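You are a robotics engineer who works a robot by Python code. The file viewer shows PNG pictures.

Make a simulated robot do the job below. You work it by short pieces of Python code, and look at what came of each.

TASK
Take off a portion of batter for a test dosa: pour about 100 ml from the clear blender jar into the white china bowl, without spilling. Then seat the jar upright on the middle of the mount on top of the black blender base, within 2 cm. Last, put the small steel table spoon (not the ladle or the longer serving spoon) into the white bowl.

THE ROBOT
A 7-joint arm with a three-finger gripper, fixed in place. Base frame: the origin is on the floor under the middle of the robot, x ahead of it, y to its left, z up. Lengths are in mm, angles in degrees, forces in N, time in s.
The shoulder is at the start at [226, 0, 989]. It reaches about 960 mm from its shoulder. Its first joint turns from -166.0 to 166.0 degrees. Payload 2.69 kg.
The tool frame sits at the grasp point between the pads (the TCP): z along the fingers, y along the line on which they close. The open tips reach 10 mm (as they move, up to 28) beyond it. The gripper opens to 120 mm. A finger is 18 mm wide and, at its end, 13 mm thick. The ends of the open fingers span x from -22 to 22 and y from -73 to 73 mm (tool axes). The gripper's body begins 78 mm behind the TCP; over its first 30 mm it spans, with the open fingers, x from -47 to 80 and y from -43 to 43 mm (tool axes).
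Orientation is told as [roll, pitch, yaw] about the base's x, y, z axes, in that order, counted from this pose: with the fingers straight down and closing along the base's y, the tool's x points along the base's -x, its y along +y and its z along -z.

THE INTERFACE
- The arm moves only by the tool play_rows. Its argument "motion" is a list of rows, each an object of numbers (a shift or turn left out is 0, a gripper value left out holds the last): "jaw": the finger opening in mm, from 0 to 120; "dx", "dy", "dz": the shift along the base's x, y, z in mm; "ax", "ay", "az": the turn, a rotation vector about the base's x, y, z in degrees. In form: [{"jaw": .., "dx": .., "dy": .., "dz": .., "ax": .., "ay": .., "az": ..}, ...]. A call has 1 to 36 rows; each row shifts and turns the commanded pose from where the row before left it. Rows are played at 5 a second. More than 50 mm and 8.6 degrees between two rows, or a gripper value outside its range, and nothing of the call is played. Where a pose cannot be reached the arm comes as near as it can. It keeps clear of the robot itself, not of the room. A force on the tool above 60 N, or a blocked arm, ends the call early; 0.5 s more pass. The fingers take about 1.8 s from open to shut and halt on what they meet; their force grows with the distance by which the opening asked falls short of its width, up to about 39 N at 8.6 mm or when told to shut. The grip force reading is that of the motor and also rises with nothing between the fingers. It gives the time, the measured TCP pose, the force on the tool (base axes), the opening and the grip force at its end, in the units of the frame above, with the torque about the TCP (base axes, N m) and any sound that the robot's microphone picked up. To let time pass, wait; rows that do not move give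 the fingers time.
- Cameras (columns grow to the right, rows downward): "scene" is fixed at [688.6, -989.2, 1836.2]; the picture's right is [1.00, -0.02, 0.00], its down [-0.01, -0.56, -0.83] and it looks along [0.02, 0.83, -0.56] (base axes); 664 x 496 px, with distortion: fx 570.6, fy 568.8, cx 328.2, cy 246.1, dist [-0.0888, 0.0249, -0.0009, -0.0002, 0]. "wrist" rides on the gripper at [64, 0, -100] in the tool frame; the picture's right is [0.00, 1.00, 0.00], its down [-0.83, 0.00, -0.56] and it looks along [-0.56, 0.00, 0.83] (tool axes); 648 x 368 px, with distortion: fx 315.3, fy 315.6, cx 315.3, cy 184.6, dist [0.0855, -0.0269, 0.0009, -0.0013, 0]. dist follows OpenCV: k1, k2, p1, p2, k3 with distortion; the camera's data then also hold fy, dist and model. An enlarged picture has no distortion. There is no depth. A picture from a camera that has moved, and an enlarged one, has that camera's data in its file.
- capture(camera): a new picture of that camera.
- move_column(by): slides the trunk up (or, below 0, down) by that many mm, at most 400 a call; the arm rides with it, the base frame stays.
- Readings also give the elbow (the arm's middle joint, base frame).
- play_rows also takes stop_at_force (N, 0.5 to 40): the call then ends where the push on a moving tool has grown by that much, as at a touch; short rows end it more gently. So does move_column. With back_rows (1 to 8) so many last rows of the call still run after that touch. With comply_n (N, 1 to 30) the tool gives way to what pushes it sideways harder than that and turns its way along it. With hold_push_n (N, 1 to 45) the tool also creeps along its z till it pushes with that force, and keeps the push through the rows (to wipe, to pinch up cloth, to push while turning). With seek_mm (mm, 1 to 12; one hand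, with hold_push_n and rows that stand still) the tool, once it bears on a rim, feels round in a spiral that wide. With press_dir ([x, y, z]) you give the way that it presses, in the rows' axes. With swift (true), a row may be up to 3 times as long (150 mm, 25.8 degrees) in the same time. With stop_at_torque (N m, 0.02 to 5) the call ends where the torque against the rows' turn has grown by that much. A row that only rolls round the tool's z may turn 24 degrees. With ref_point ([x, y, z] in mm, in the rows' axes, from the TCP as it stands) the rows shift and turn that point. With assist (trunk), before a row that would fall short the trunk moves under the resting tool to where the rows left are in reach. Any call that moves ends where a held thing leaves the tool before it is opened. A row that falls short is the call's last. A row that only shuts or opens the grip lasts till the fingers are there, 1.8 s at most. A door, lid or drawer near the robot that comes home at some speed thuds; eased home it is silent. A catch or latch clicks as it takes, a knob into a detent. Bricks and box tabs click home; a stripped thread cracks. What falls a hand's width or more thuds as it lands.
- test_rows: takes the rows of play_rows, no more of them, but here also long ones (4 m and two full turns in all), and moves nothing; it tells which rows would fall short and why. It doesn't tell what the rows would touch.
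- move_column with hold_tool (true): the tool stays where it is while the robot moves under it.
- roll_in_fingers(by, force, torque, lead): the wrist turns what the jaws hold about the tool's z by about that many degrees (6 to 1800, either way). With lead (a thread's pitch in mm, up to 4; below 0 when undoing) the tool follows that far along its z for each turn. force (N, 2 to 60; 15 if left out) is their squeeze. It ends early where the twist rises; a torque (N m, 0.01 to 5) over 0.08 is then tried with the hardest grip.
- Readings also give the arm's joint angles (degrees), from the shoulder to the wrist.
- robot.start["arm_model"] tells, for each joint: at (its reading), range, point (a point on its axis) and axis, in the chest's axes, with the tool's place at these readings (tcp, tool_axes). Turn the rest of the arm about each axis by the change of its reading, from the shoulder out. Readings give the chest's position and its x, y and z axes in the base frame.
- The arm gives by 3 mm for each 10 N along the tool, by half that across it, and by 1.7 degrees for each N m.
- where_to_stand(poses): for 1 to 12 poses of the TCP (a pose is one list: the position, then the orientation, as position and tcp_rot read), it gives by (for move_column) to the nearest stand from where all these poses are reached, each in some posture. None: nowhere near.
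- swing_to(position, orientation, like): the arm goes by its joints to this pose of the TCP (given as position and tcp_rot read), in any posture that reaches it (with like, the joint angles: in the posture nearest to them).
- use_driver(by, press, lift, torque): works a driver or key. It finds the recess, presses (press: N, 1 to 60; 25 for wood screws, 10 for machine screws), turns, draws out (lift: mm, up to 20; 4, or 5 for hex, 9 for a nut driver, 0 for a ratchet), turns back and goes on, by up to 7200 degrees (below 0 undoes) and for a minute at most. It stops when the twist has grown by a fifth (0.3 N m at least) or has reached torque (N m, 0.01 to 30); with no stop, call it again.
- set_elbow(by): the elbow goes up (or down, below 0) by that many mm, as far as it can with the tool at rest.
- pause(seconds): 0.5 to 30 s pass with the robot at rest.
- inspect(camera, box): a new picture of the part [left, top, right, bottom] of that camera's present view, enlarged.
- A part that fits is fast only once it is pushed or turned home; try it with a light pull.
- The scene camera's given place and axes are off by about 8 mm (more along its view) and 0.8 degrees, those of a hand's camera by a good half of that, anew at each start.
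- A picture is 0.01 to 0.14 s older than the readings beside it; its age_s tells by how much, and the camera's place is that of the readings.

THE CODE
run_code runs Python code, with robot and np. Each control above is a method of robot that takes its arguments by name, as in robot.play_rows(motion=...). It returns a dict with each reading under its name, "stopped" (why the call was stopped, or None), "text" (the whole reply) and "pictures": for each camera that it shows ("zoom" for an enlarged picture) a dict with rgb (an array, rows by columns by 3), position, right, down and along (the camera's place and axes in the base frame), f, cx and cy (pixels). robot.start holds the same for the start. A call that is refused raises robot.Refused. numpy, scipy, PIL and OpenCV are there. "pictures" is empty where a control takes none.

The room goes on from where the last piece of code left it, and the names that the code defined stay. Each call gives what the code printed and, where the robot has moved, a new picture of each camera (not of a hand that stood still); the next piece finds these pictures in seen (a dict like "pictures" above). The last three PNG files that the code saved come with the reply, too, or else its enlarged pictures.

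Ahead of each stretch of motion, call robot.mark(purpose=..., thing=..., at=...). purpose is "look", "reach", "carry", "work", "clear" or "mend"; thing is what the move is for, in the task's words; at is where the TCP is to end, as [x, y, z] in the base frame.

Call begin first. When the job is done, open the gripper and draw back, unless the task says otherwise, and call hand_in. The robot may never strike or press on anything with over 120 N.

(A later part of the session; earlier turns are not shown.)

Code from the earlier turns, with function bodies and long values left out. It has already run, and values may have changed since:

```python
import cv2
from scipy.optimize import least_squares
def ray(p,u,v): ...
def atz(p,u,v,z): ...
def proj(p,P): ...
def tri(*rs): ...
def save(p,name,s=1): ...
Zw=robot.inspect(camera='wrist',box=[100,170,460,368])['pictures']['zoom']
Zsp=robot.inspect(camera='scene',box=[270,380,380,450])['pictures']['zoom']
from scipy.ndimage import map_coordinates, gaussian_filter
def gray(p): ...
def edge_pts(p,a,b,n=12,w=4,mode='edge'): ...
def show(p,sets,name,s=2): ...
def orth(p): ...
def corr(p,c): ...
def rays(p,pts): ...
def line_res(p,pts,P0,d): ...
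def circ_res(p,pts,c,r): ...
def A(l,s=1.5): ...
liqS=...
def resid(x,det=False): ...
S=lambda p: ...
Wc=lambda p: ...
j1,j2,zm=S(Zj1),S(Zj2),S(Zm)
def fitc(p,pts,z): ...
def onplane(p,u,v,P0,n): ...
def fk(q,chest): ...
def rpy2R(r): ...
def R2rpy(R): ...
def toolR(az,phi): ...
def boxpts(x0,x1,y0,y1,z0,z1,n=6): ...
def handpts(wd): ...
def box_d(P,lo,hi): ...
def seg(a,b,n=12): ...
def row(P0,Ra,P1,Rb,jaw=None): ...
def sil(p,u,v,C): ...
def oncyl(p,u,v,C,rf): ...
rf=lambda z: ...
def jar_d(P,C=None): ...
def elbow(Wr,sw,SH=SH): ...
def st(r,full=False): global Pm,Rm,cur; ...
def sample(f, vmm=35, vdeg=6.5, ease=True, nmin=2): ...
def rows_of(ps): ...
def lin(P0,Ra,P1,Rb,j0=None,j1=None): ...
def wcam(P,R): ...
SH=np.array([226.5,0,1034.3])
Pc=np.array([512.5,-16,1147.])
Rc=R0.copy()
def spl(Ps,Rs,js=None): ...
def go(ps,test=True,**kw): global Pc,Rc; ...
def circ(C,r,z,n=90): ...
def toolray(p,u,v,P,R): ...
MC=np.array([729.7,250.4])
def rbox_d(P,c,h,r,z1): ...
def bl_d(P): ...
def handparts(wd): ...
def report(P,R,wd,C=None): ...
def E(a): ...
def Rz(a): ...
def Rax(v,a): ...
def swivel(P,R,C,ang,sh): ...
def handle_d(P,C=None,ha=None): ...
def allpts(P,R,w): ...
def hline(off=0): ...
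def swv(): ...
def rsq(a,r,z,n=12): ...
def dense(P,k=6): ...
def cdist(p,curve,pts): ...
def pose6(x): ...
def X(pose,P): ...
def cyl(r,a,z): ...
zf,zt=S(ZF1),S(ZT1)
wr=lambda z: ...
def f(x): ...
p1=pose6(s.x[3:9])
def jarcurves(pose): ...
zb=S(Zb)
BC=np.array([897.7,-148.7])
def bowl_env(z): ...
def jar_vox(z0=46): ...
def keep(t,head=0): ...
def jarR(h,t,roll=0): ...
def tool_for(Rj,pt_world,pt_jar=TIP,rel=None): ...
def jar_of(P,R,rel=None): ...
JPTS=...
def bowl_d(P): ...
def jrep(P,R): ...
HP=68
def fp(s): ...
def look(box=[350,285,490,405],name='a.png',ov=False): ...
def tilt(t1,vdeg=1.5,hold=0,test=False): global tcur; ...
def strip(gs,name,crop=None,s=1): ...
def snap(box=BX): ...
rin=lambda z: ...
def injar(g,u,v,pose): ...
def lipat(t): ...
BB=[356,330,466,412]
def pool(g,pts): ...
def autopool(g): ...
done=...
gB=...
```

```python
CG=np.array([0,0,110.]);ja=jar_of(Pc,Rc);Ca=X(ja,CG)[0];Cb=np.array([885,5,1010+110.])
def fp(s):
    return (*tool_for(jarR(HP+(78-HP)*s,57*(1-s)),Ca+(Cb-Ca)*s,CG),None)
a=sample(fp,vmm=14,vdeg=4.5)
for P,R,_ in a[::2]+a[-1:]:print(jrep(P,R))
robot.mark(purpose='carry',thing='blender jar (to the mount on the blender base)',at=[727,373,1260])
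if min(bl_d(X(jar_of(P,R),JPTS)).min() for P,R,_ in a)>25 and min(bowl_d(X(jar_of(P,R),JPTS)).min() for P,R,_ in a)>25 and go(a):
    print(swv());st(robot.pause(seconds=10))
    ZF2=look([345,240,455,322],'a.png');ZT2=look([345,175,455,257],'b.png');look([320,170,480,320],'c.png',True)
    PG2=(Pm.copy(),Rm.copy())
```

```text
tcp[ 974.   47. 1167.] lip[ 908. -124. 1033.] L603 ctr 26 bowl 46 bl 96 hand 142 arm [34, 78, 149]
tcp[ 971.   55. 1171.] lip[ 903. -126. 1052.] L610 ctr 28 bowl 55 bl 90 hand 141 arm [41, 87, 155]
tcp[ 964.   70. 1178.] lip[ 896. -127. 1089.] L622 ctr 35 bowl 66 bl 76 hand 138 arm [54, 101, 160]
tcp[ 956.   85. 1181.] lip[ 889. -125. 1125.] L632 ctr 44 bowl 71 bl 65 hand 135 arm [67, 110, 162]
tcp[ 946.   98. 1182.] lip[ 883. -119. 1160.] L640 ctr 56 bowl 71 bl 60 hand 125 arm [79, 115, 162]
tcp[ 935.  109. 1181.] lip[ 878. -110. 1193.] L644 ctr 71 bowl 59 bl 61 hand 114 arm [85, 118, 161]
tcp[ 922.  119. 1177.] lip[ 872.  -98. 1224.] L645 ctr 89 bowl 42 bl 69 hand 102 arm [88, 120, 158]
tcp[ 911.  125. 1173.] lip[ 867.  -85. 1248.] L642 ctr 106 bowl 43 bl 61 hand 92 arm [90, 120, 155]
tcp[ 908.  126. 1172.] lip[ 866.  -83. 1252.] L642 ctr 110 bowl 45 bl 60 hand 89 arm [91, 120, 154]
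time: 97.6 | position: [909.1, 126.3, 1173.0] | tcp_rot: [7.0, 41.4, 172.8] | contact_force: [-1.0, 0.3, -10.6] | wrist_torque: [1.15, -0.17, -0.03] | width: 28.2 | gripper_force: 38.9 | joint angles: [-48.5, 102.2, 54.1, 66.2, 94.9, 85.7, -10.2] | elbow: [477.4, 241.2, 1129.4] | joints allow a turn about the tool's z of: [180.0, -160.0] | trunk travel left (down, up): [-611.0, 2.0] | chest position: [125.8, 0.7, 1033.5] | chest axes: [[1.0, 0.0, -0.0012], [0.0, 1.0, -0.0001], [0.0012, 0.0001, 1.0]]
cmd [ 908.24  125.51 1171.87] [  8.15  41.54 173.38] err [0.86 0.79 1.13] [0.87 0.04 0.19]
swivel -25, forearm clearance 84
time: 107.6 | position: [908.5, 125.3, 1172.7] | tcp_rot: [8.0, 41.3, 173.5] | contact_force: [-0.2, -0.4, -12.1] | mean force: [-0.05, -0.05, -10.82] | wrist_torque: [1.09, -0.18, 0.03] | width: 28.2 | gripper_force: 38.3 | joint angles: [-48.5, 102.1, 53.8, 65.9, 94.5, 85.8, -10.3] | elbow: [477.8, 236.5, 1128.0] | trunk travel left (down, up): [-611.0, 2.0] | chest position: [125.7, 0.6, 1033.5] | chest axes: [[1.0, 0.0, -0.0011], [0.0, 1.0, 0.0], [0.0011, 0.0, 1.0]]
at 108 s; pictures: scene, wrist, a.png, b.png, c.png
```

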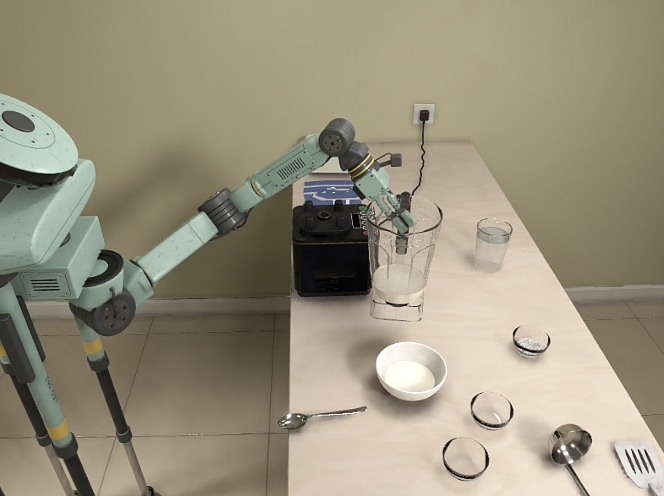

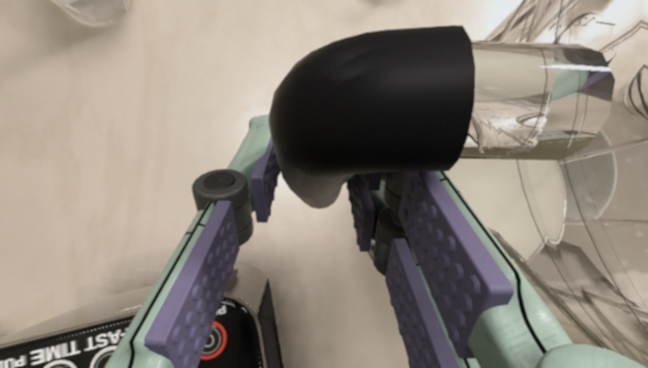

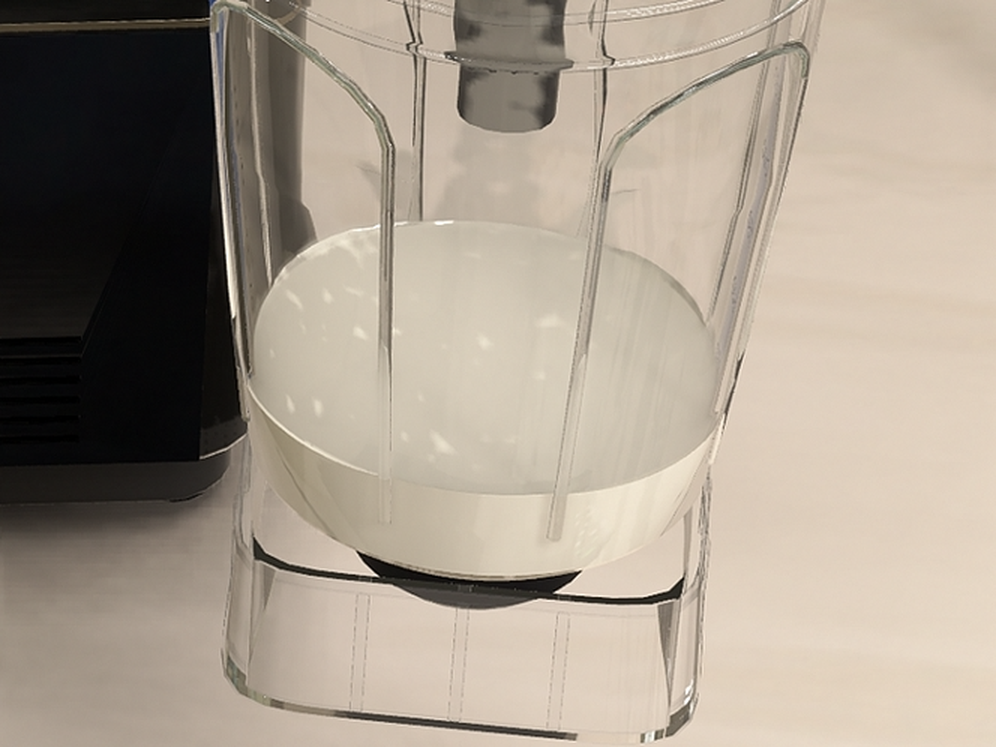

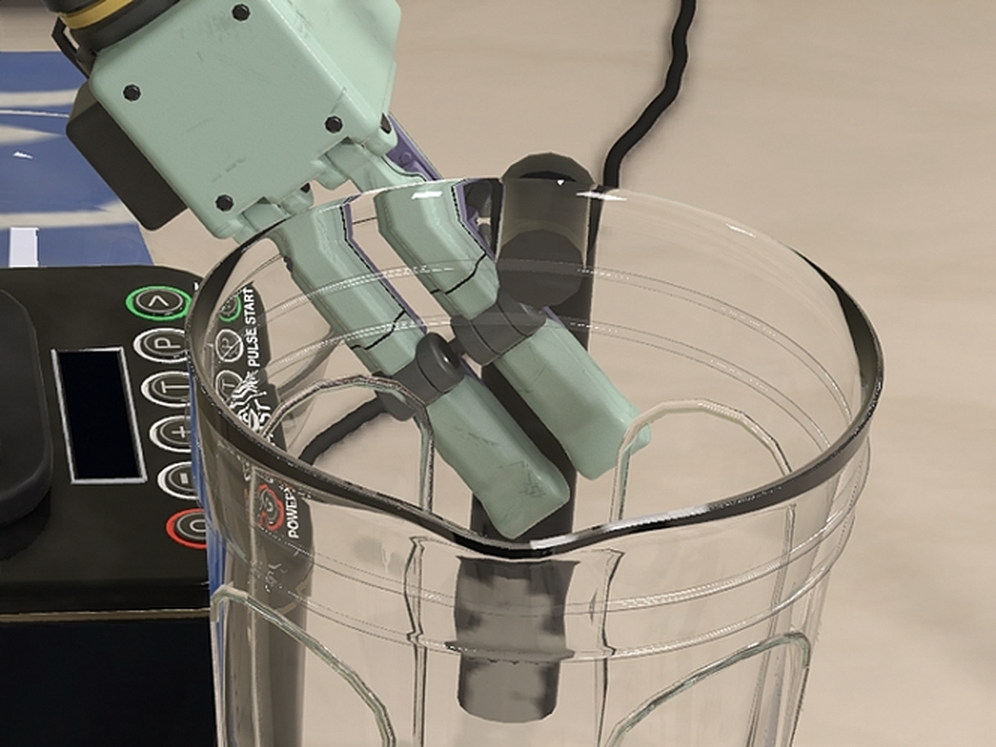

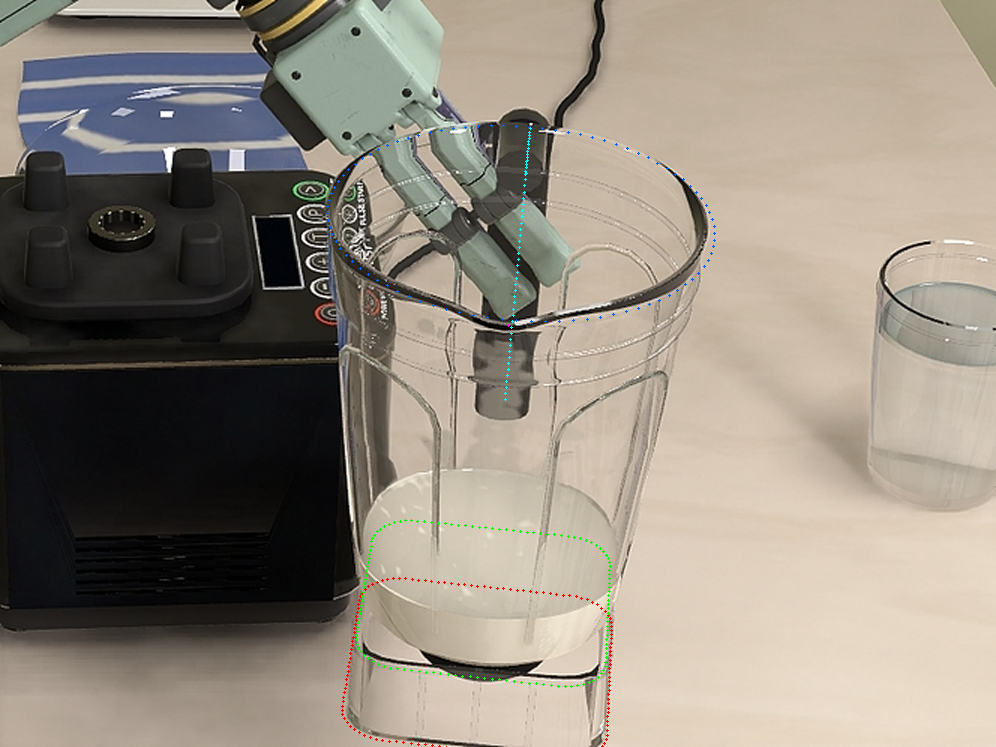

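```python
def onwall(g,q,pose,dr=0):
    o,d=ray(g,*A(q));o=pose[1].T@(o-pose[0]);d=pose[1].T@d;t=np.arange(1000,1600,.02);P=o+t[:,None]*d
    i=np.argmax(np.hypot(P[:,0],P[:,1])<wr(P[:,2])+dr);return P[i].round(1)
pj0=pose6([864.47,42.05,900,0,0,12.55]);pj2=jar_of(*PG2)
for nm,g,pose,prs in[('before',j2,pj0,[((447,483),(451,413)),((594,455),(605,389)),((490,513),(495,412))]),('lifted',zf,p1,[((400,464),(396,399)),((601,461),(610,394)),((500,512),(503,416))]),('after',ZF2,pj2,[((385,523),(385,476)),((553,542),(560,492)),((470,577),(474,492))])]:
    for a_,b_ in prs:
        A1,B1=onwall(g,a_,pose),onwall(g,b_,pose);print(nm,A1,B1,round(B1[2]-A1[2],1))
liq2=A([(250,370),(262,300),(310,250),(360,229),(440,221),(520,225),(620,250),(690,297),(716,360),(705,440),(660,470),(600,487),(520,494),(440,488),(340,462),(280,425)])
s=least_squares(lambda x:circ_res(ZF2,liq2,[x[2],pj2[0][1],x[0]],x[1]),[1080,58,885]);print('after',s.x-[pj2[0][2],0,pj2[0][0]],s.fun.round(1))
s=least_squares(lambda x:circ_res(j2,liqS,[x[2],pj0[0][1],x[0]],x[1]),[980,58,864]);print('before',s.x-[900,0,pj0[0][0]],s.fun.round(1))
def crop(g,x0,y0,x1,y1,s=4):return cv2.resize(g['rgb'][int(y0/1.5):int(y1/1.5),int(x0/1.5):int(x1/1.5)],None,fx=s,fy=s,interpolation=cv2.INTER_CUBIC)
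save(np.vstack([crop(j2,210,300,720,540,3),crop(ZF2,225,375,735,615,3)]),'a.png')
gB2=snap(BB);save(gB2,'b.png',1.5)
```

```text
before [-19.6 -57.   57.9] [-21.6 -61.3  85.4] 27.5
before [ 20.3 -56.8  58. ] [ 19.3 -62.   84.7] 26.7
before [ -7.2 -57.2  45. ] [-11.  -64.1  85.7] 40.7
lifted [-56.5 -21.9  59.5] [-60.5 -23.6  84.9] 25.4
lifted [-20.5 -56.9  58.9] [-23.2 -60.7  85.5] 26.6
lifted [-40.1 -41.2  44.6] [-45.9 -45.7  83.6] 39.0
after [-57.8  19.5  61.5] [-60.5  20.3  77.6] 16.1
after [-57.5 -20.1  60.8] [-60.6 -20.5  78.3] 17.5
after [-58.3  -1.5  48.2] [-63.9  -0.6  78.3] 30.1
after [71.06 57.47 -0.09] [ 0.6 -0.3  0.9  0.8 -1.5 -1.6  0.4  0.8 -1.1  2.6  1.6 -0.6 -2.3 -2.3  0.3  1.8]
before [78.95 59.61 -0.19] [-0.  -0.2 -0.8  1.2 -0.1 -1.9  0.6  2.7 -0.5 -2.1 -0.   0.7  0.5]
at 108 s; pictures: a.png, b.png
```

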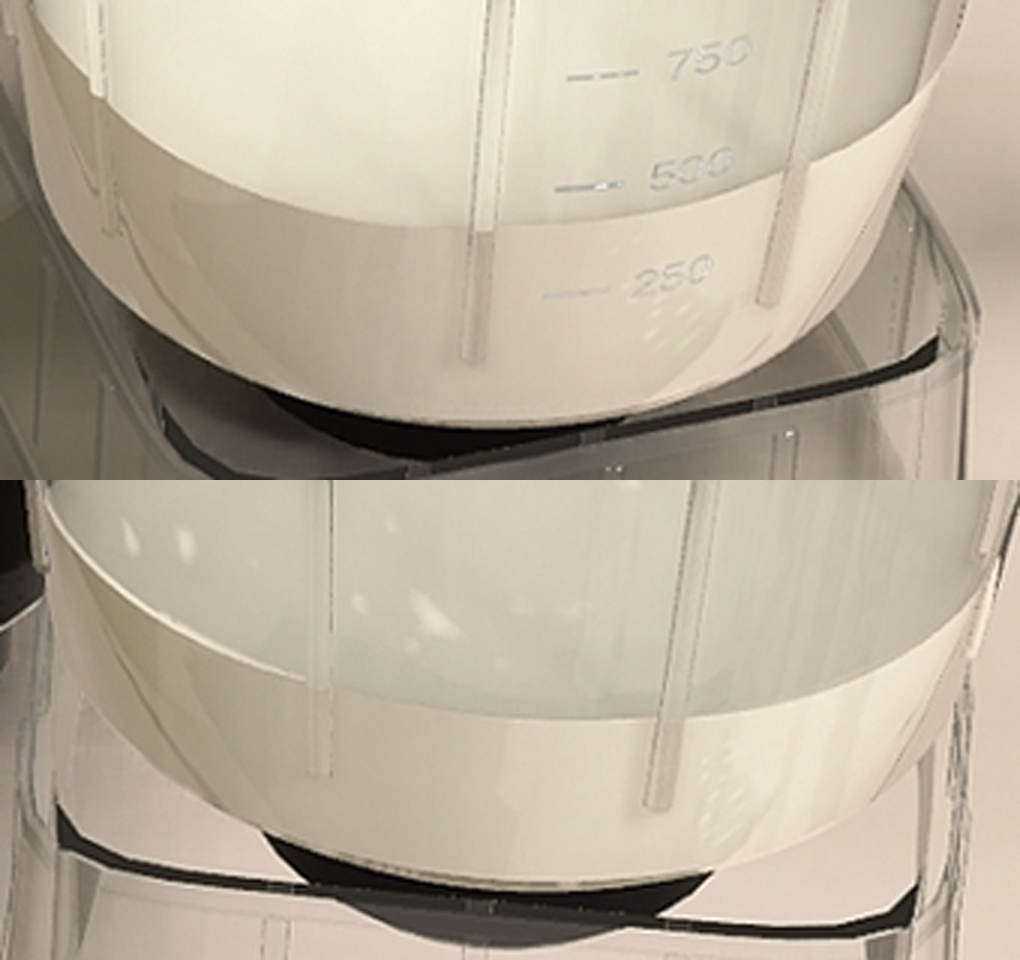

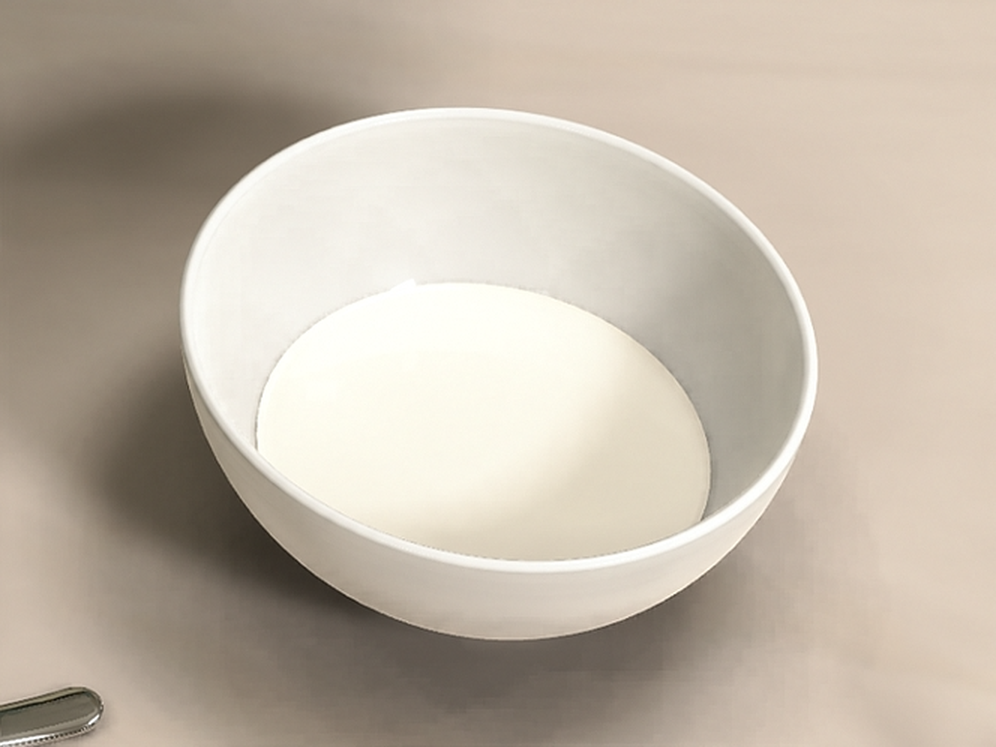

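```python
def ring_edges(g,C,z,r,angs,w=1.6,mode='grad',ch=None):
    im=gaussian_filter(g['rgb'].astype(float),(1,1,0));Y=im.mean(2) if ch is None else im[...,ch];pts=[]
    for an in angs:
        rr=np.arange(r-w,r+w,.03);v=0
        for da in(-1.5,-.75,0,.75,1.5):
            U=proj(g,np.r_[C,z]+rr[:,None]*E(an+da));v=v+map_coordinates(Y,[U[:,1],U[:,0]],order=1)
        U=proj(g,np.r_[C,z]+rr[:,None]*E(an));v=gaussian_filter(v,4)
        pts.append(U[np.argmin(np.gradient(v)) if mode=='grad' else np.argmin(v)])
    return np.array(pts)
er_=ring_edges(gB2,BC,966.5,74.7,np.r_[-25:195:6]);ef=ring_edges(zb,BC,908.2,34.3,np.r_[-25:175:5],mode='dark');ep=ring_edges(gB2,BC,927.2,54,np.r_[-25:165:5],ch=0)
def f(x):return np.r_[circ_res(gB2,er_,[x[0],x[1],966.5],x[2]),circ_res(zb,ef,[x[0],x[1],x[3]],x[4]),circ_res(gB2,ep,[x[0],x[1],x[5]],x[6])]
s=least_squares(f,[*BC,74.7,908,34,927,54],loss='soft_l1',f_scale=.3);print(s.x,np.abs(s.fun).mean())
zf_,rf_,zp,rp=s.x[3:];print('ml',np.pi*(zp-zf_)*(rp*rp+rp*rf_+rf_**2)/3e3)
print('free centres',fitc(zb,ef,zf_),fitc(gB2,ep,zp),fitc(gB2,er_,966.5))
show(gB2,[er_,ep,ef],'a.png',1.5)
im=zb['rgb'][240:390,200:440].astype(float);im=np.clip((im-150)*3,0,255).astype('uint8');save(im,'b.png',4)
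```

```text
[ 897.47 -148.3    74.36  907.91   34.42  926.67   53.92] 0.09181001655240169
ml 116.88023519936249
free centres (array([ 897.46, -148.29,   34.42]), np.float64(0.29281488019701385)) (array([ 897.4 , -148.29,   53.94]), np.float64(0.5948144153177495)) (array([ 897.49, -148.44,   74.45]), np.float64(1.42941642686894))
at 108 s; pictures: a.png, b.png
```

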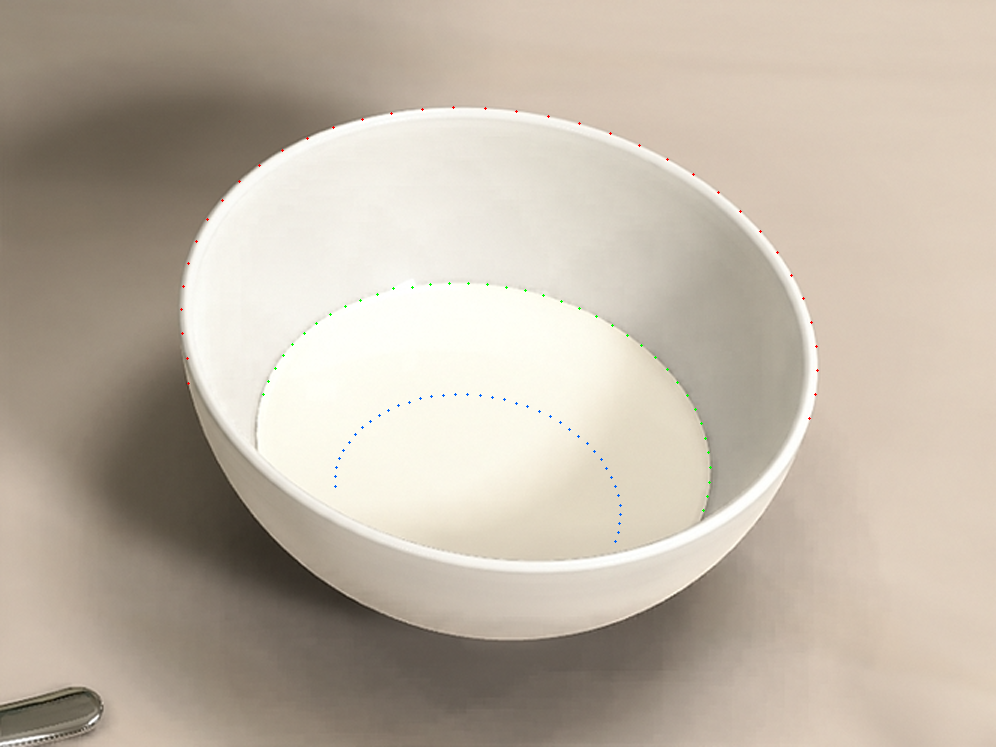

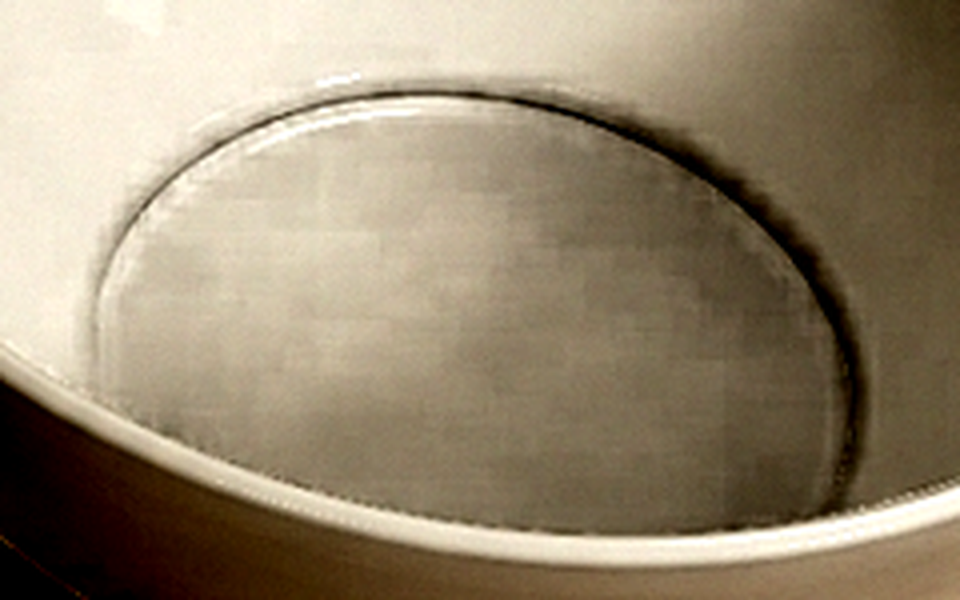

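```python
ja=jar_of(Pc,Rc);O=np.zeros(3)
way=[(ja[0],78),(np.array([860,40,1115.]),81),(np.array([800,150,1148.]),86),(np.r_[MC-[-8,12],1146],90),(np.r_[MC,1134],90.3)]
tp=[tool_for(jarR(h,0),p,O) for p,h in way];tp[0]=(Pc,Rc)
a=sample(spl([t[0] for t in tp],[t[1] for t in tp]),vmm=20,vdeg=4)
for P,R,_ in a:print(jrep(P,R))
if min(bl_d(X(jar_of(P,R),JPTS)).min() for P,R,_ in a)>10 and go(a+a[-1:]*4):
    PG3=(Pm.copy(),Rm.copy());ZF3=look([272,150,382,240],'a.png');ZT3=look([272,85,382,167],'b.png');look([250,90,400,250],'c.png',True)
```

```text
tcp[ 908.  126. 1172.] lip[ 866.  -83. 1252.] L642 ctr 110 bowl 45 bl 60 hand 89 arm [91, 120, 154]
tcp[ 907.  126. 1178.] lip[ 866.  -82. 1259.] L644 ctr 116 bowl 51 bl 59 hand 92 arm [95, 125, 159]
tcp[ 905.  128. 1191.] lip[ 865.  -81. 1272.] L649 ctr 130 bowl 64 bl 59 hand 100 arm [104, 134, 168]
tcp[ 902.  131. 1210.] lip[ 863.  -78. 1291.] L656 ctr 148 bowl 83 bl 63 hand 111 arm [117, 147, 182]
tcp[ 898.  136. 1228.] lip[ 860.  -73. 1309.] L663 ctr 167 bowl 102 bl 70 hand 123 arm [130, 160, 194]
tcp[ 892.  142. 1246.] lip[ 857.  -67. 1326.] L670 ctr 184 bowl 121 bl 70 hand 135 arm [143, 173, 206]
tcp[ 886.  150. 1262.] lip[ 852.  -60. 1343.] L677 ctr 200 bowl 138 bl 64 hand 147 arm [156, 185, 218]
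tcp[ 878.  161. 1276.] lip[ 846.  -49. 1356.] L681 ctr 214 bowl 155 bl 59 hand 157 arm [168, 196, 228]
tcp[ 868.  174. 1285.] lip[ 840.  -36. 1366.] L683 ctr 224 bowl 168 bl 53 hand 162 arm [179, 206, 237]
tcp[ 858.  190. 1293.] lip[ 832.  -21. 1373.] L685 ctr 231 bowl 181 bl 49 hand 160 arm [188, 215, 245]
tcp[ 849.  205. 1298.] lip[ 825.   -6. 1379.] L686 ctr 236 bowl 194 bl 49 hand 158 arm [198, 223, 252]
tcp[ 839.  222. 1303.] lip[ 818.   10. 1383.] L687 ctr 241 bowl 207 bl 44 hand 157 arm [206, 232, 259]
tcp[ 829.  238. 1306.] lip[ 811.   26. 1387.] L688 ctr 244 bowl 220 bl 31 hand 157 arm [213, 239, 265]
tcp[ 819.  254. 1309.] lip[ 803.   42. 1389.] L689 ctr 247 bowl 233 bl 24 hand 157 arm [221, 246, 272]
tcp[ 808.  270. 1310.] lip[ 795.   58. 1390.] L689 ctr 248 bowl 245 bl 24 hand 157 arm [228, 252, 277]
tcp[ 797.  286. 1310.] lip[ 787.   74. 1390.] L687 ctr 248 bowl 258 bl 24 hand 154 arm [235, 259, 283]
tcp[ 785.  301. 1310.] lip[ 778.   89. 1390.] L686 ctr 248 bowl 271 bl 28 hand 152 arm [242, 266, 288]
tcp[ 772.  316. 1310.] lip[ 768.  103. 1390.] L685 ctr 248 bowl 284 bl 25 hand 152 arm [250, 273, 295]
tcp[ 760.  331. 1309.] lip[ 758.  118. 1390.] L684 ctr 247 bowl 297 bl 23 hand 152 arm [258, 281, 300]
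tcp[ 748.  345. 1309.] lip[ 748.  133. 1389.] L684 ctr 247 bowl 311 bl 23 hand 153 arm [265, 288, 306]
tcp[ 736.  361. 1308.] lip[ 738.  148. 1388.] L685 ctr 246 bowl 326 bl 22 hand 156 arm [272, 295, 312]
tcp[ 729.  370. 1301.] lip[ 732.  157. 1381.] L681 ctr 239 bowl 331 bl 15 hand 152 arm [273, 296, 312]
tcp[ 727.  373. 1296.] lip[ 730.  161. 1376.] L679 ctr 234 bowl 332 bl 13 hand 149 arm [273, 296, 312]
time: 113.6 | position: [726.9, 373.7, 1296.6] | tcp_rot: [8.2, 41.3, -174.4] | contact_force: [-0.3, -0.3, -10.2] | mean force: [0.05, 0.09, -10.7] | wrist_torque: [1.14, 0.02, 0.0] | width: 28.2 | gripper_force: 38.5 | joint angles: [-70.6, 112.4, 41.4, 51.1, 88.0, 101.0, 4.7] | elbow: [357.3, 298.0, 1198.0] | joints allow a turn about the tool's z of: [160.0, -170.0] | trunk travel left (down, up): [-611.0, 2.0] | chest position: [125.5, 0.9, 1034.2] | chest axes: [[1.0, 0.0, -0.0009], [0.0, 1.0, -0.0003], [0.0009, 0.0003, 1.0]]
cmd [ 726.73  373.1  1295.87] [   8.15   41.54 -174.32] err [0.17 0.6  0.73] [-0.06  0.24 -0.11]
at 114 s; pictures: scene, wrist, a.png, b.png, c.png
```

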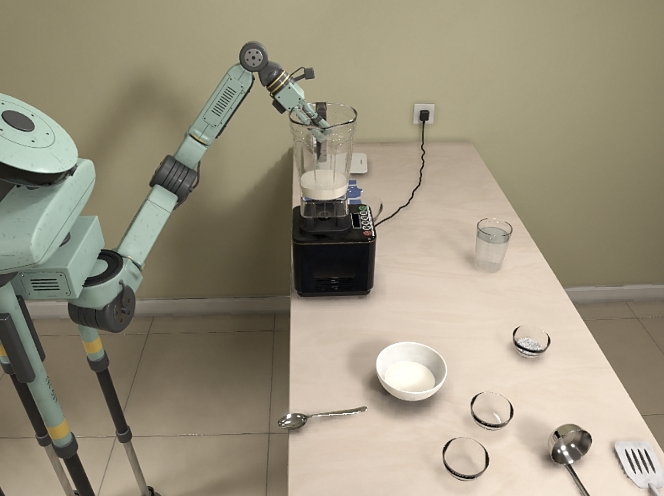

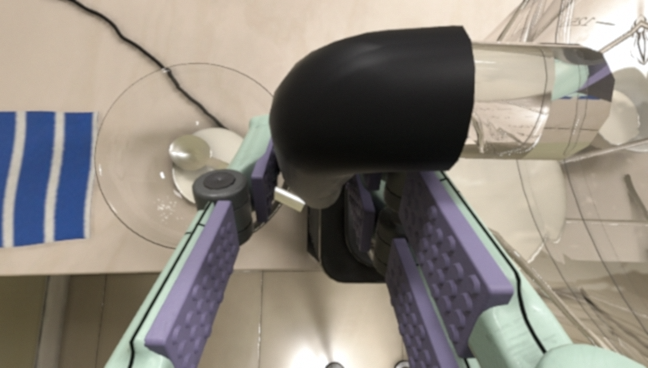

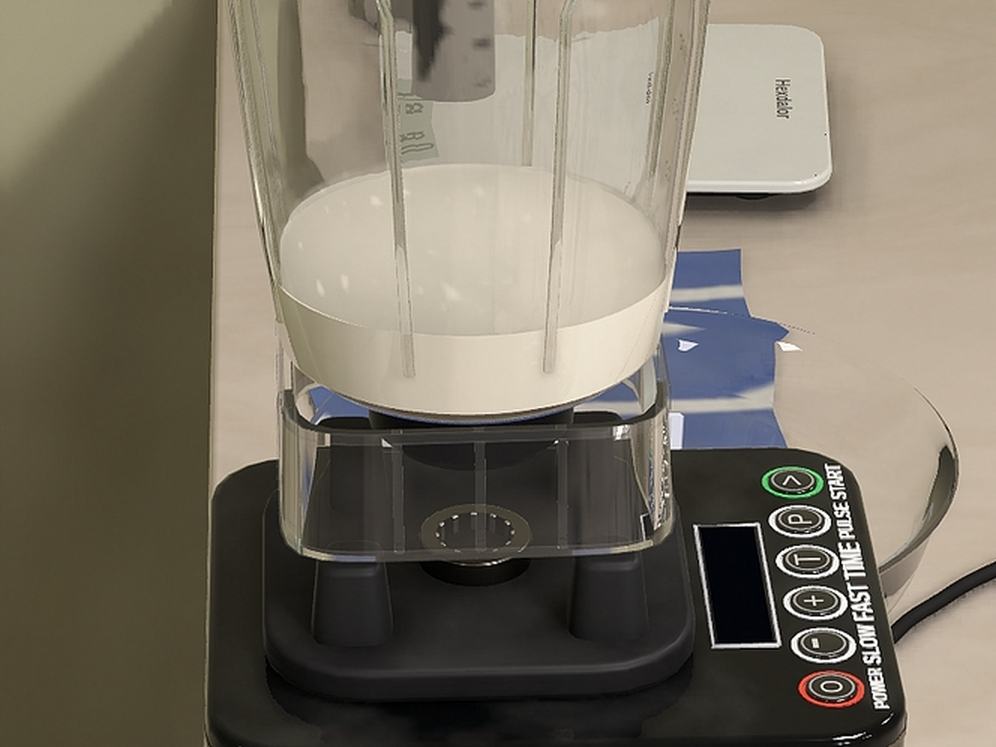

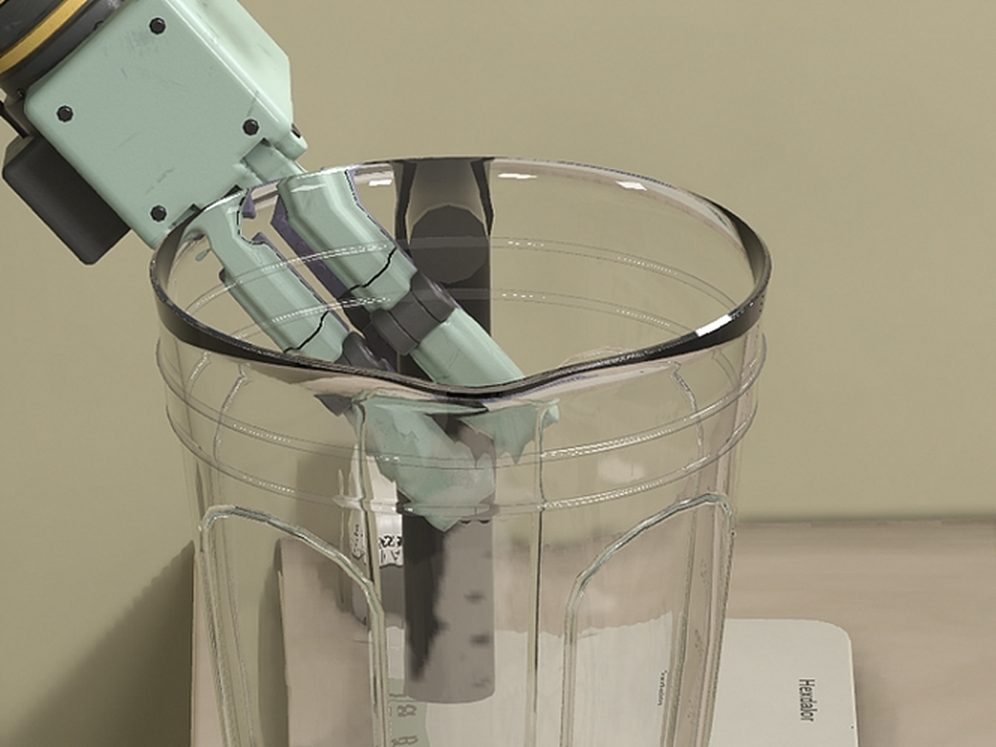

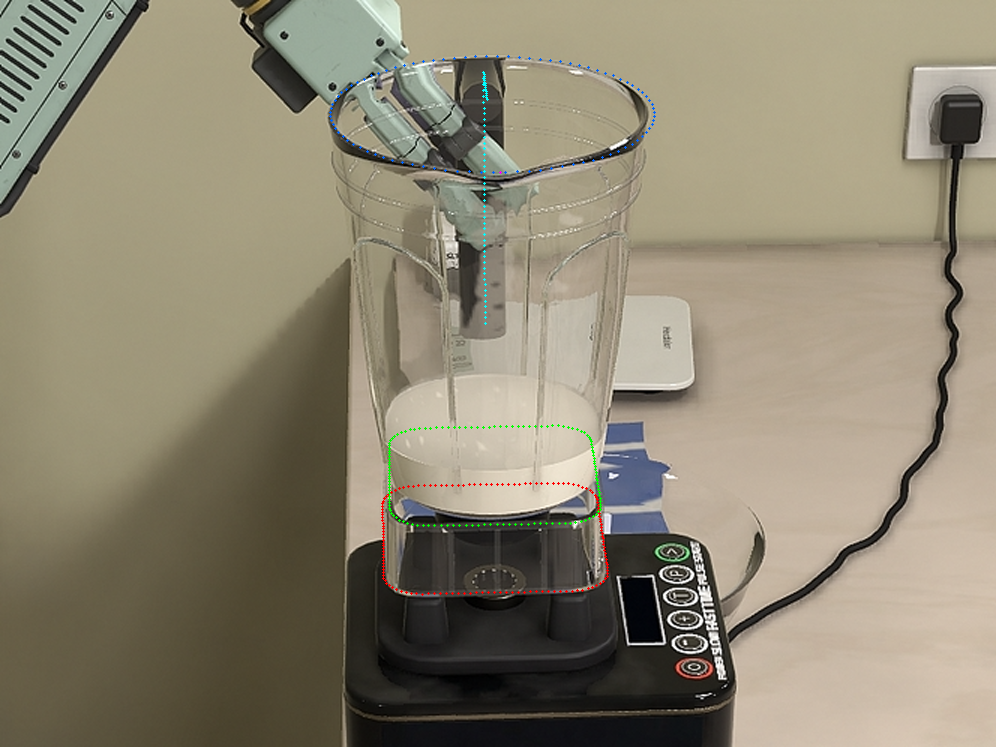

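```python
ZS1=Wc(robot.inspect(camera='wrist',box=[80,50,340,260])['pictures']['zoom']);save(ZS1,'a.png',1.5)
print('pad z',onplane(zm,*A((248,437)),np.array([0,212-12.,0]),np.array([0,1.,0])))
robot.mark(purpose='carry',thing='blender jar (seat it on the mount)',at=[727,373,1259])
go(sample(lin(Pc,Rc,Pc+[0.3,0,-42],Rc),vmm=3.5),stop_at_force=6)
print('jar',jar_of(Pm,Rm)[0])
look([272,160,382,245],'b.png');
```

```text
pad z [ 691.66  200.   1098.42]
time: 116.8 | position: [726.4, 372.9, 1261.2] | tcp_rot: [8.2, 41.3, -174.4] | contact_force: [1.0, 0.4, -10.7] | wrist_torque: [1.12, 0.06, 0.02] | width: 28.2 | gripper_force: 38.1 | joint angles: [-72.9, 106.4, 40.3, 60.3, 89.4, 99.9, 1.5] | elbow: [347.9, 314.1, 1162.6] | joints allow a turn about the tool's z of: [170.0, -170.0] | trunk travel left (down, up): [-612.0, 1.0] | chest position: [126.3, 0.1, 1034.9] | chest axes: [[1.0, 0.0, -0.0008], [0.0, 1.0, -0.0003], [0.0008, 0.0003, 1.0]] | stopped in row 14: the force on the tool changed by as much as was asked; the commanded pose now lies on the row's line, as far along as the tool got
cmd [ 726.4  372.9 1261.2] [   8.2   41.3 -174.4] err [0. 0. 0.] [0. 0. 0.]
jar [ 728.46  250.03 1099.45]
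at 117 s; pictures: scene, wrist, a.png, b.png
```

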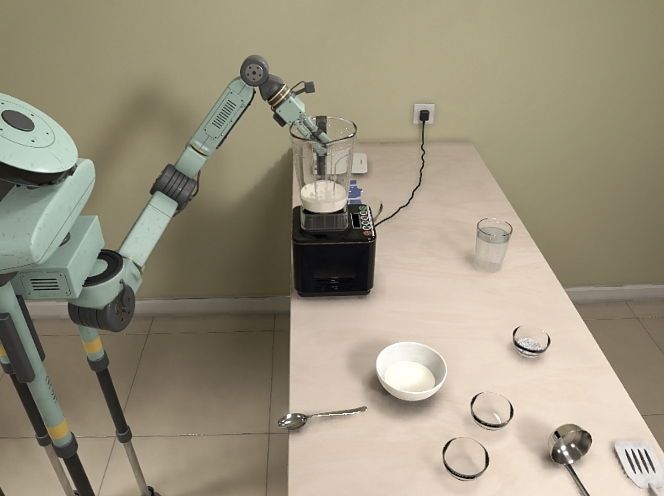

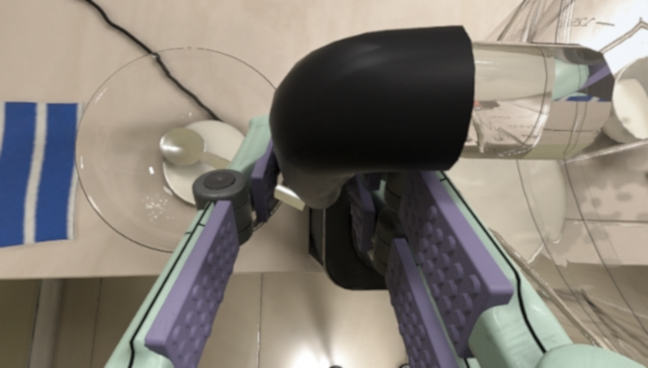

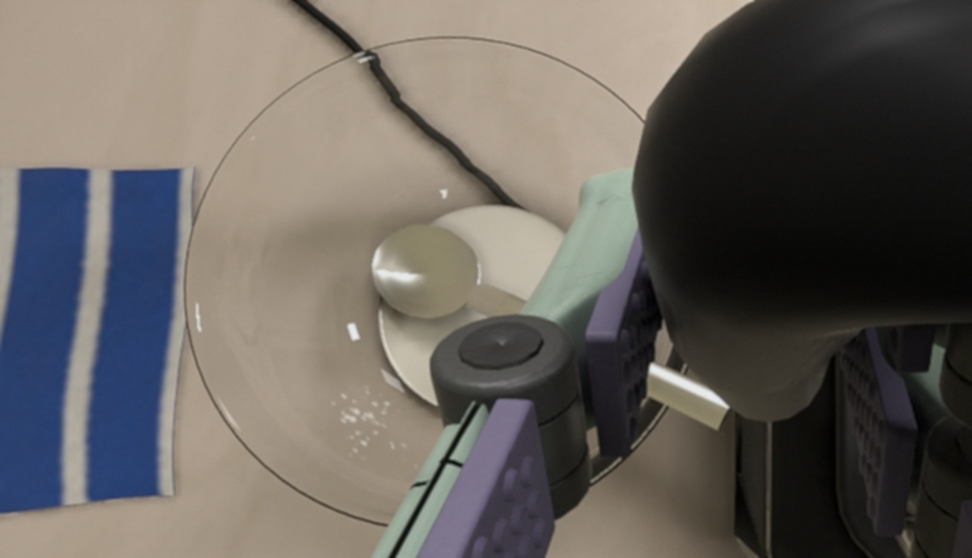

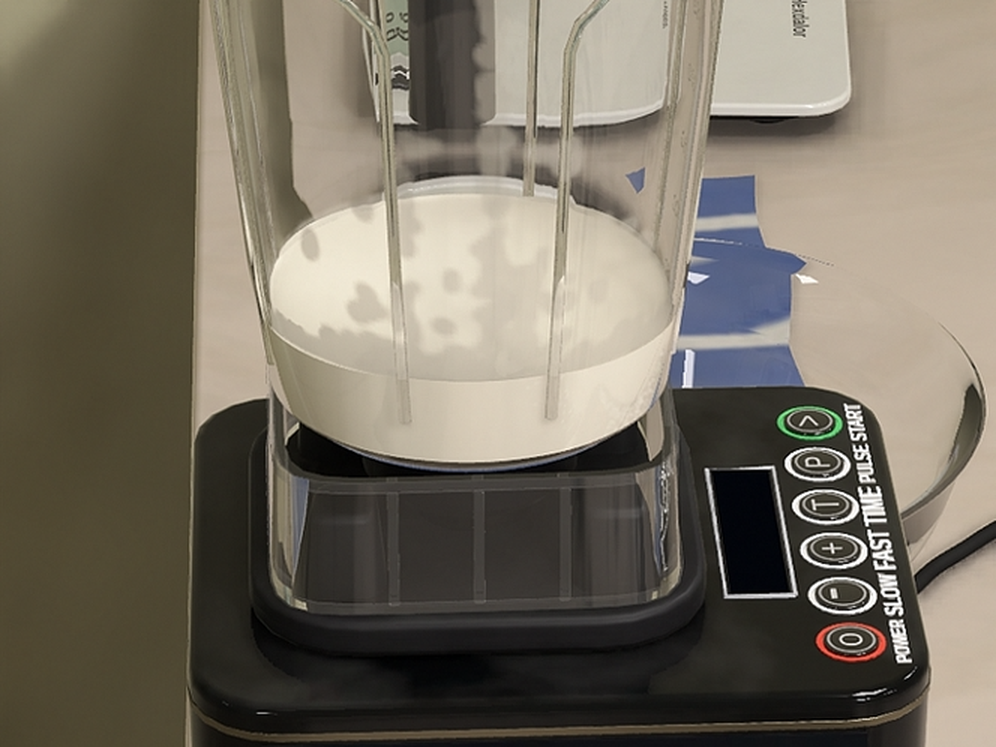

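```python
ZS2=Wc(robot.inspect(camera='wrist',box=[80,50,340,260])['pictures']['zoom'])
go([(Pc,Rc,None),(Pc+[0.4,0,-2],Rc,None)]+[(Pc+[0.6,0,-3.5],Rc,None)]*4,test=False)
print('jar',jar_of(Pm,Rm)[0])
for z in(905,925):print('other spoon bowl',atz(ZS1,*A((374,252)),z),'width',np.linalg.norm(atz(ZS1,*A((440,226)),z)-atz(ZS1,*A((413,317)),z)))
for z in(950,990,1020):print('its end',atz(ZS1,*A((725,415)),z))
zs=S(Zsp);zw=Wc(Zw)
cl_s=np.array([(230,258),(280,247),(330,240),(380,235),(430,231),(480,226),(530,218),(560,212),(584,207)])
for q in[(70,140),(100,172),(140,212),(175,247),(208,292)]:
    o,d=ray(zw,*A(q));best=min((tri((o,d),ray(zs,u,np.interp(u,*cl_s.T)))+(u,) for u in np.arange(230,586,2.)),key=lambda t:np.linalg.norm(np.cross(t[0]-o,d)));print(best)
print('tip',atz(zs,47,297,910),'bowl w',atz(zs,140,237,910),atz(zs,140,336,910))
```

```text
time: 117.9 | position: [726.5, 372.8, 1261.1] | tcp_rot: [8.2, 41.3, -174.3] | contact_force: [2.4, 3.5, -2.7] | mean force: [2.2, 2.87, -2.49] | wrist_torque: [1.06, 0.2, -0.01] | width: 28.2 | gripper_force: 38.4 | joint angles: [-72.9, 106.3, 40.4, 60.4, 89.4, 99.8, 1.4] | elbow: [347.7, 317.4, 1162.2] | joints allow a turn about the tool's z of: [170.0, -170.0] | trunk travel left (down, up): [-612.0, 1.0] | chest position: [126.0, 0.1, 1035.0] | chest axes: [[1.0, 0.0, -0.0004], [0.0, 1.0, -0.0003], [0.0004, 0.0003, 1.0]]
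cmd [ 727.   372.9 1257.7] [   8.2   41.3 -174.4] err [-0.5 -0.1  3.4] [-0.   0.   0.1]
jar [ 728.77  249.94 1099.35]
other spoon bowl [833.47 556.91 905.  ] width 56.1151486291774
other spoon bowl [828.48 550.15 925.  ] width 53.88038551046034
its end [739.73 353.89 950.  ]
its end [736.96 356.79 990.  ]
its end [ 734.89  358.96 1020.  ]
(array([ 688.51, -227.95,  915.53]), [0.1, 0.1], np.float64(258.0))
(array([ 708.76, -222.51,  912.92]), [0.1, 0.1], np.float64(318.0))
(array([ 737.78, -215.41,  907.37]), [0.1, 0.1], np.float64(402.0))
(array([ 766.42, -208.62,  901.78]), [0.0, 0.0], np.float64(484.0))
(array([ 800.38, -201.06,  900.07]), [0.1, 0.1], np.float64(580.0))
tip [ 617.57 -239.24  910.  ] bowl w [ 648.39 -215.47  910.  ] [ 648.79 -256.39  910.  ]
at 118 s; pictures: scene, wrist, 191_zoom.png
```

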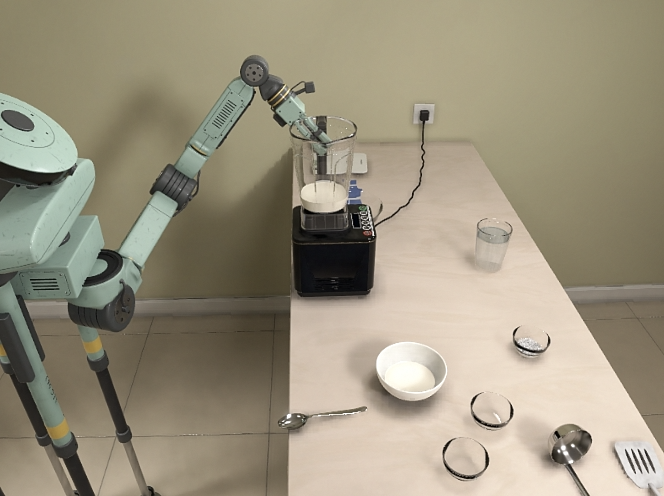

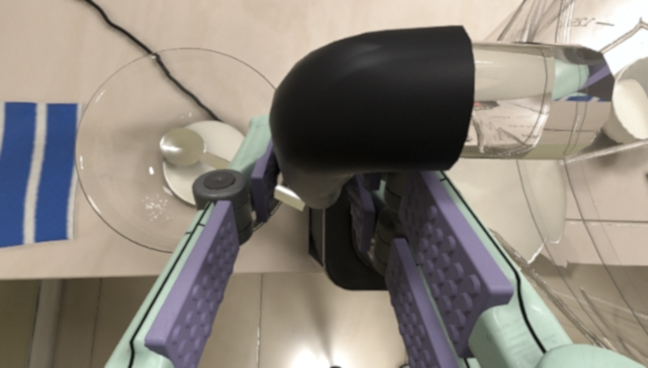

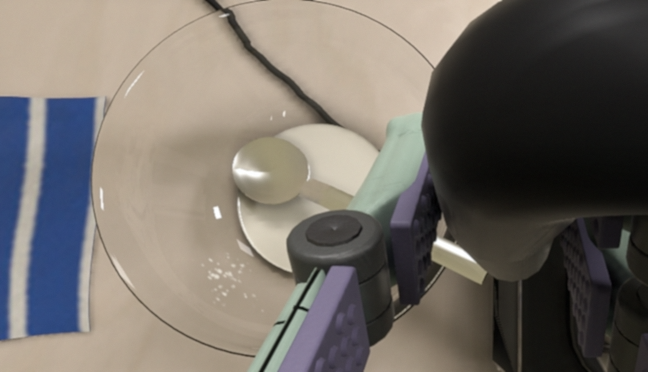

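```python
Pout=Pc-80*Rc[:,2]+[0,0,0]
robot.mark(purpose='clear',thing='blender jar',at=Pout.round().tolist())
st(robot.play_rows(motion=[{'jaw':24},{'jaw':28},{'jaw':32},{'jaw':42}]))
JS=np.array([728.7,250.]);off=np.array([0,0,198.5])
Rsp=toolR(13,90);Psp=np.array([716,-220.7,930.5])
Pout=Pc-80*Rc[:,2];Pout[1]=Pc[1]+2
wp=[Pc,Pout,[610,362,1322],[555,250,1275],[565,40,1160],[665,-185,1040],Psp+[0,0,45]]
wrs=[Rc,Rc,toolR(0,50),toolR(2,58),toolR(6,70),toolR(12,86),Rsp]
a=sample(lin(Pc,Rc,Pout,Rc,42,42),vmm=18)
b=sample(spl(wp,wrs,[42,42,42,42,36,32,32]),vmm=36)
for P,R,j in b:
    H=allpts(P,R,j);Wr=P-235.4*R[:,2];Fa=seg(elbow(Wr,-10,SH),Wr,30)
    print(P.round(),'jar',jar_d(H-off,JS).min().round(),'handle',handle_d(H-off,JS+[0,1.5],90.3),'bl',bl_d(H).min().round(),'arm',(bl_d(Fa).min()-45).round(),(jar_d(Fa-off,JS).min()-45).round())
print(len(b),robot.test_rows(motion=rows_of(b)+[row(wp[-1],Rsp,Psp,Rsp)])['text'])
look([272,160,382,245],'b.png');
```

```text
time: 120.6 | position: [728.9, 373.1, 1260.4] | tcp_rot: [8.2, 41.3, -174.4] | contact_force: [0.7, 0.0, -0.6] | mean force: [0.21, -0.09, -1.35] | wrist_torque: [-0.02, 0.01, 0.0] | width: 42.2 | gripper_force: 0.0 | joint angles: [-72.8, 106.3, 40.6, 60.1, 89.4, 99.6, 1.6] | elbow: [348.0, 315.1, 1163.2] | joints allow a turn about the tool's z of: [170.0, -170.0] | trunk travel left (down, up): [-612.0, 1.0] | chest position: [125.8, -0.1, 1035.0] | chest axes: [[1.0, 0.0, -0.0001], [0.0, 1.0, 0.0], [0.0001, 0.0, 1.0]]
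[ 727.  373. 1258.] jar 12.0 handle 0.4 bl 112.0 arm 270.0 116.0
[ 722.  374. 1268.] jar 12.0 handle -3.9 bl 121.0 arm 278.0 126.0
[ 709.  374. 1290.] jar 12.0 handle -7.2 bl 140.0 arm 295.0 146.0
[ 684.  375. 1314.] jar 14.0 handle -3.8 bl 163.0 arm 321.0 176.0
[ 649.  372. 1320.] jar 21.0 handle 30.6 bl 170.0 arm 348.0 201.0
[ 614.  364. 1322.] jar 35.0 handle 65.3 bl 178.0 arm 373.0 220.0
[ 588.  342. 1316.] jar 44.0 handle 92.3 bl 182.0 arm 388.0 227.0
[ 571.  313. 1304.] jar 51.0 handle 115.3 bl 181.0 arm 393.0 225.0
[ 560.  282. 1290.] jar 61.0 handle 138.7 bl 178.0 arm 391.0 220.0
[ 555.  250. 1275.] jar 69.0 handle 154.6 bl 166.0 arm 383.0 212.0
[ 555.  218. 1259.] jar 78.0 handle 170.1 bl 153.0 arm 368.0 201.0
[ 556.  186. 1242.] jar 74.0 handle 178.1 bl 143.0 arm 353.0 193.0
[ 557.  155. 1225.] jar 78.0 handle 192.1 bl 133.0 arm 336.0 189.0
[ 559.  124. 1208.] jar 92.0 handle 210.9 bl 119.0 arm 316.0 188.0
[ 561.   93. 1190.] jar 110.0 handle 233.6 bl 112.0 arm 292.0 190.0
[ 563.   62. 1172.] jar 132.0 handle 259.1 bl 115.0 arm 265.0 191.0
[ 566.   31. 1155.] jar 156.0 handle 286.4 bl 127.0 arm 233.0 188.0
[ 572.   -0. 1140.] jar 180.0 handle 313.8 bl 147.0 arm 197.0 177.0
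[ 581.  -32. 1126.] jar 205.0 handle 340.1 bl 170.0 arm 162.0 159.0
[ 592.  -63. 1113.] jar 230.0 handle 366.3 bl 196.0 arm 131.0 140.0
[ 606.  -93. 1100.] jar 255.0 handle 392.8 bl 223.0 arm 106.0 125.0
[ 621. -122. 1085.] jar 277.0 handle 416.6 bl 247.0 arm 85.0 96.0
[ 638. -149. 1070.] jar 299.0 handle 440.4 bl 270.0 arm 69.0 91.0
[ 656. -174. 1051.] jar 307.0 handle 463.9 bl 289.0 arm 60.0 91.0
[ 674. -194. 1028.] jar 324.0 handle 482.6 bl 306.0 arm 56.0 94.0
[ 695. -209. 1003.] jar 337.0 handle 498.7 bl 319.0 arm 57.0 98.0
[ 709. -217.  984.] jar 344.0 handle 509.5 bl 327.0 arm 59.0 102.0
[ 716. -221.  976.] jar 347.0 handle 514.6 bl 330.0 arm 61.0 104.0
28 every row is in reach
at 121 s; pictures: scene, wrist, b.png
```

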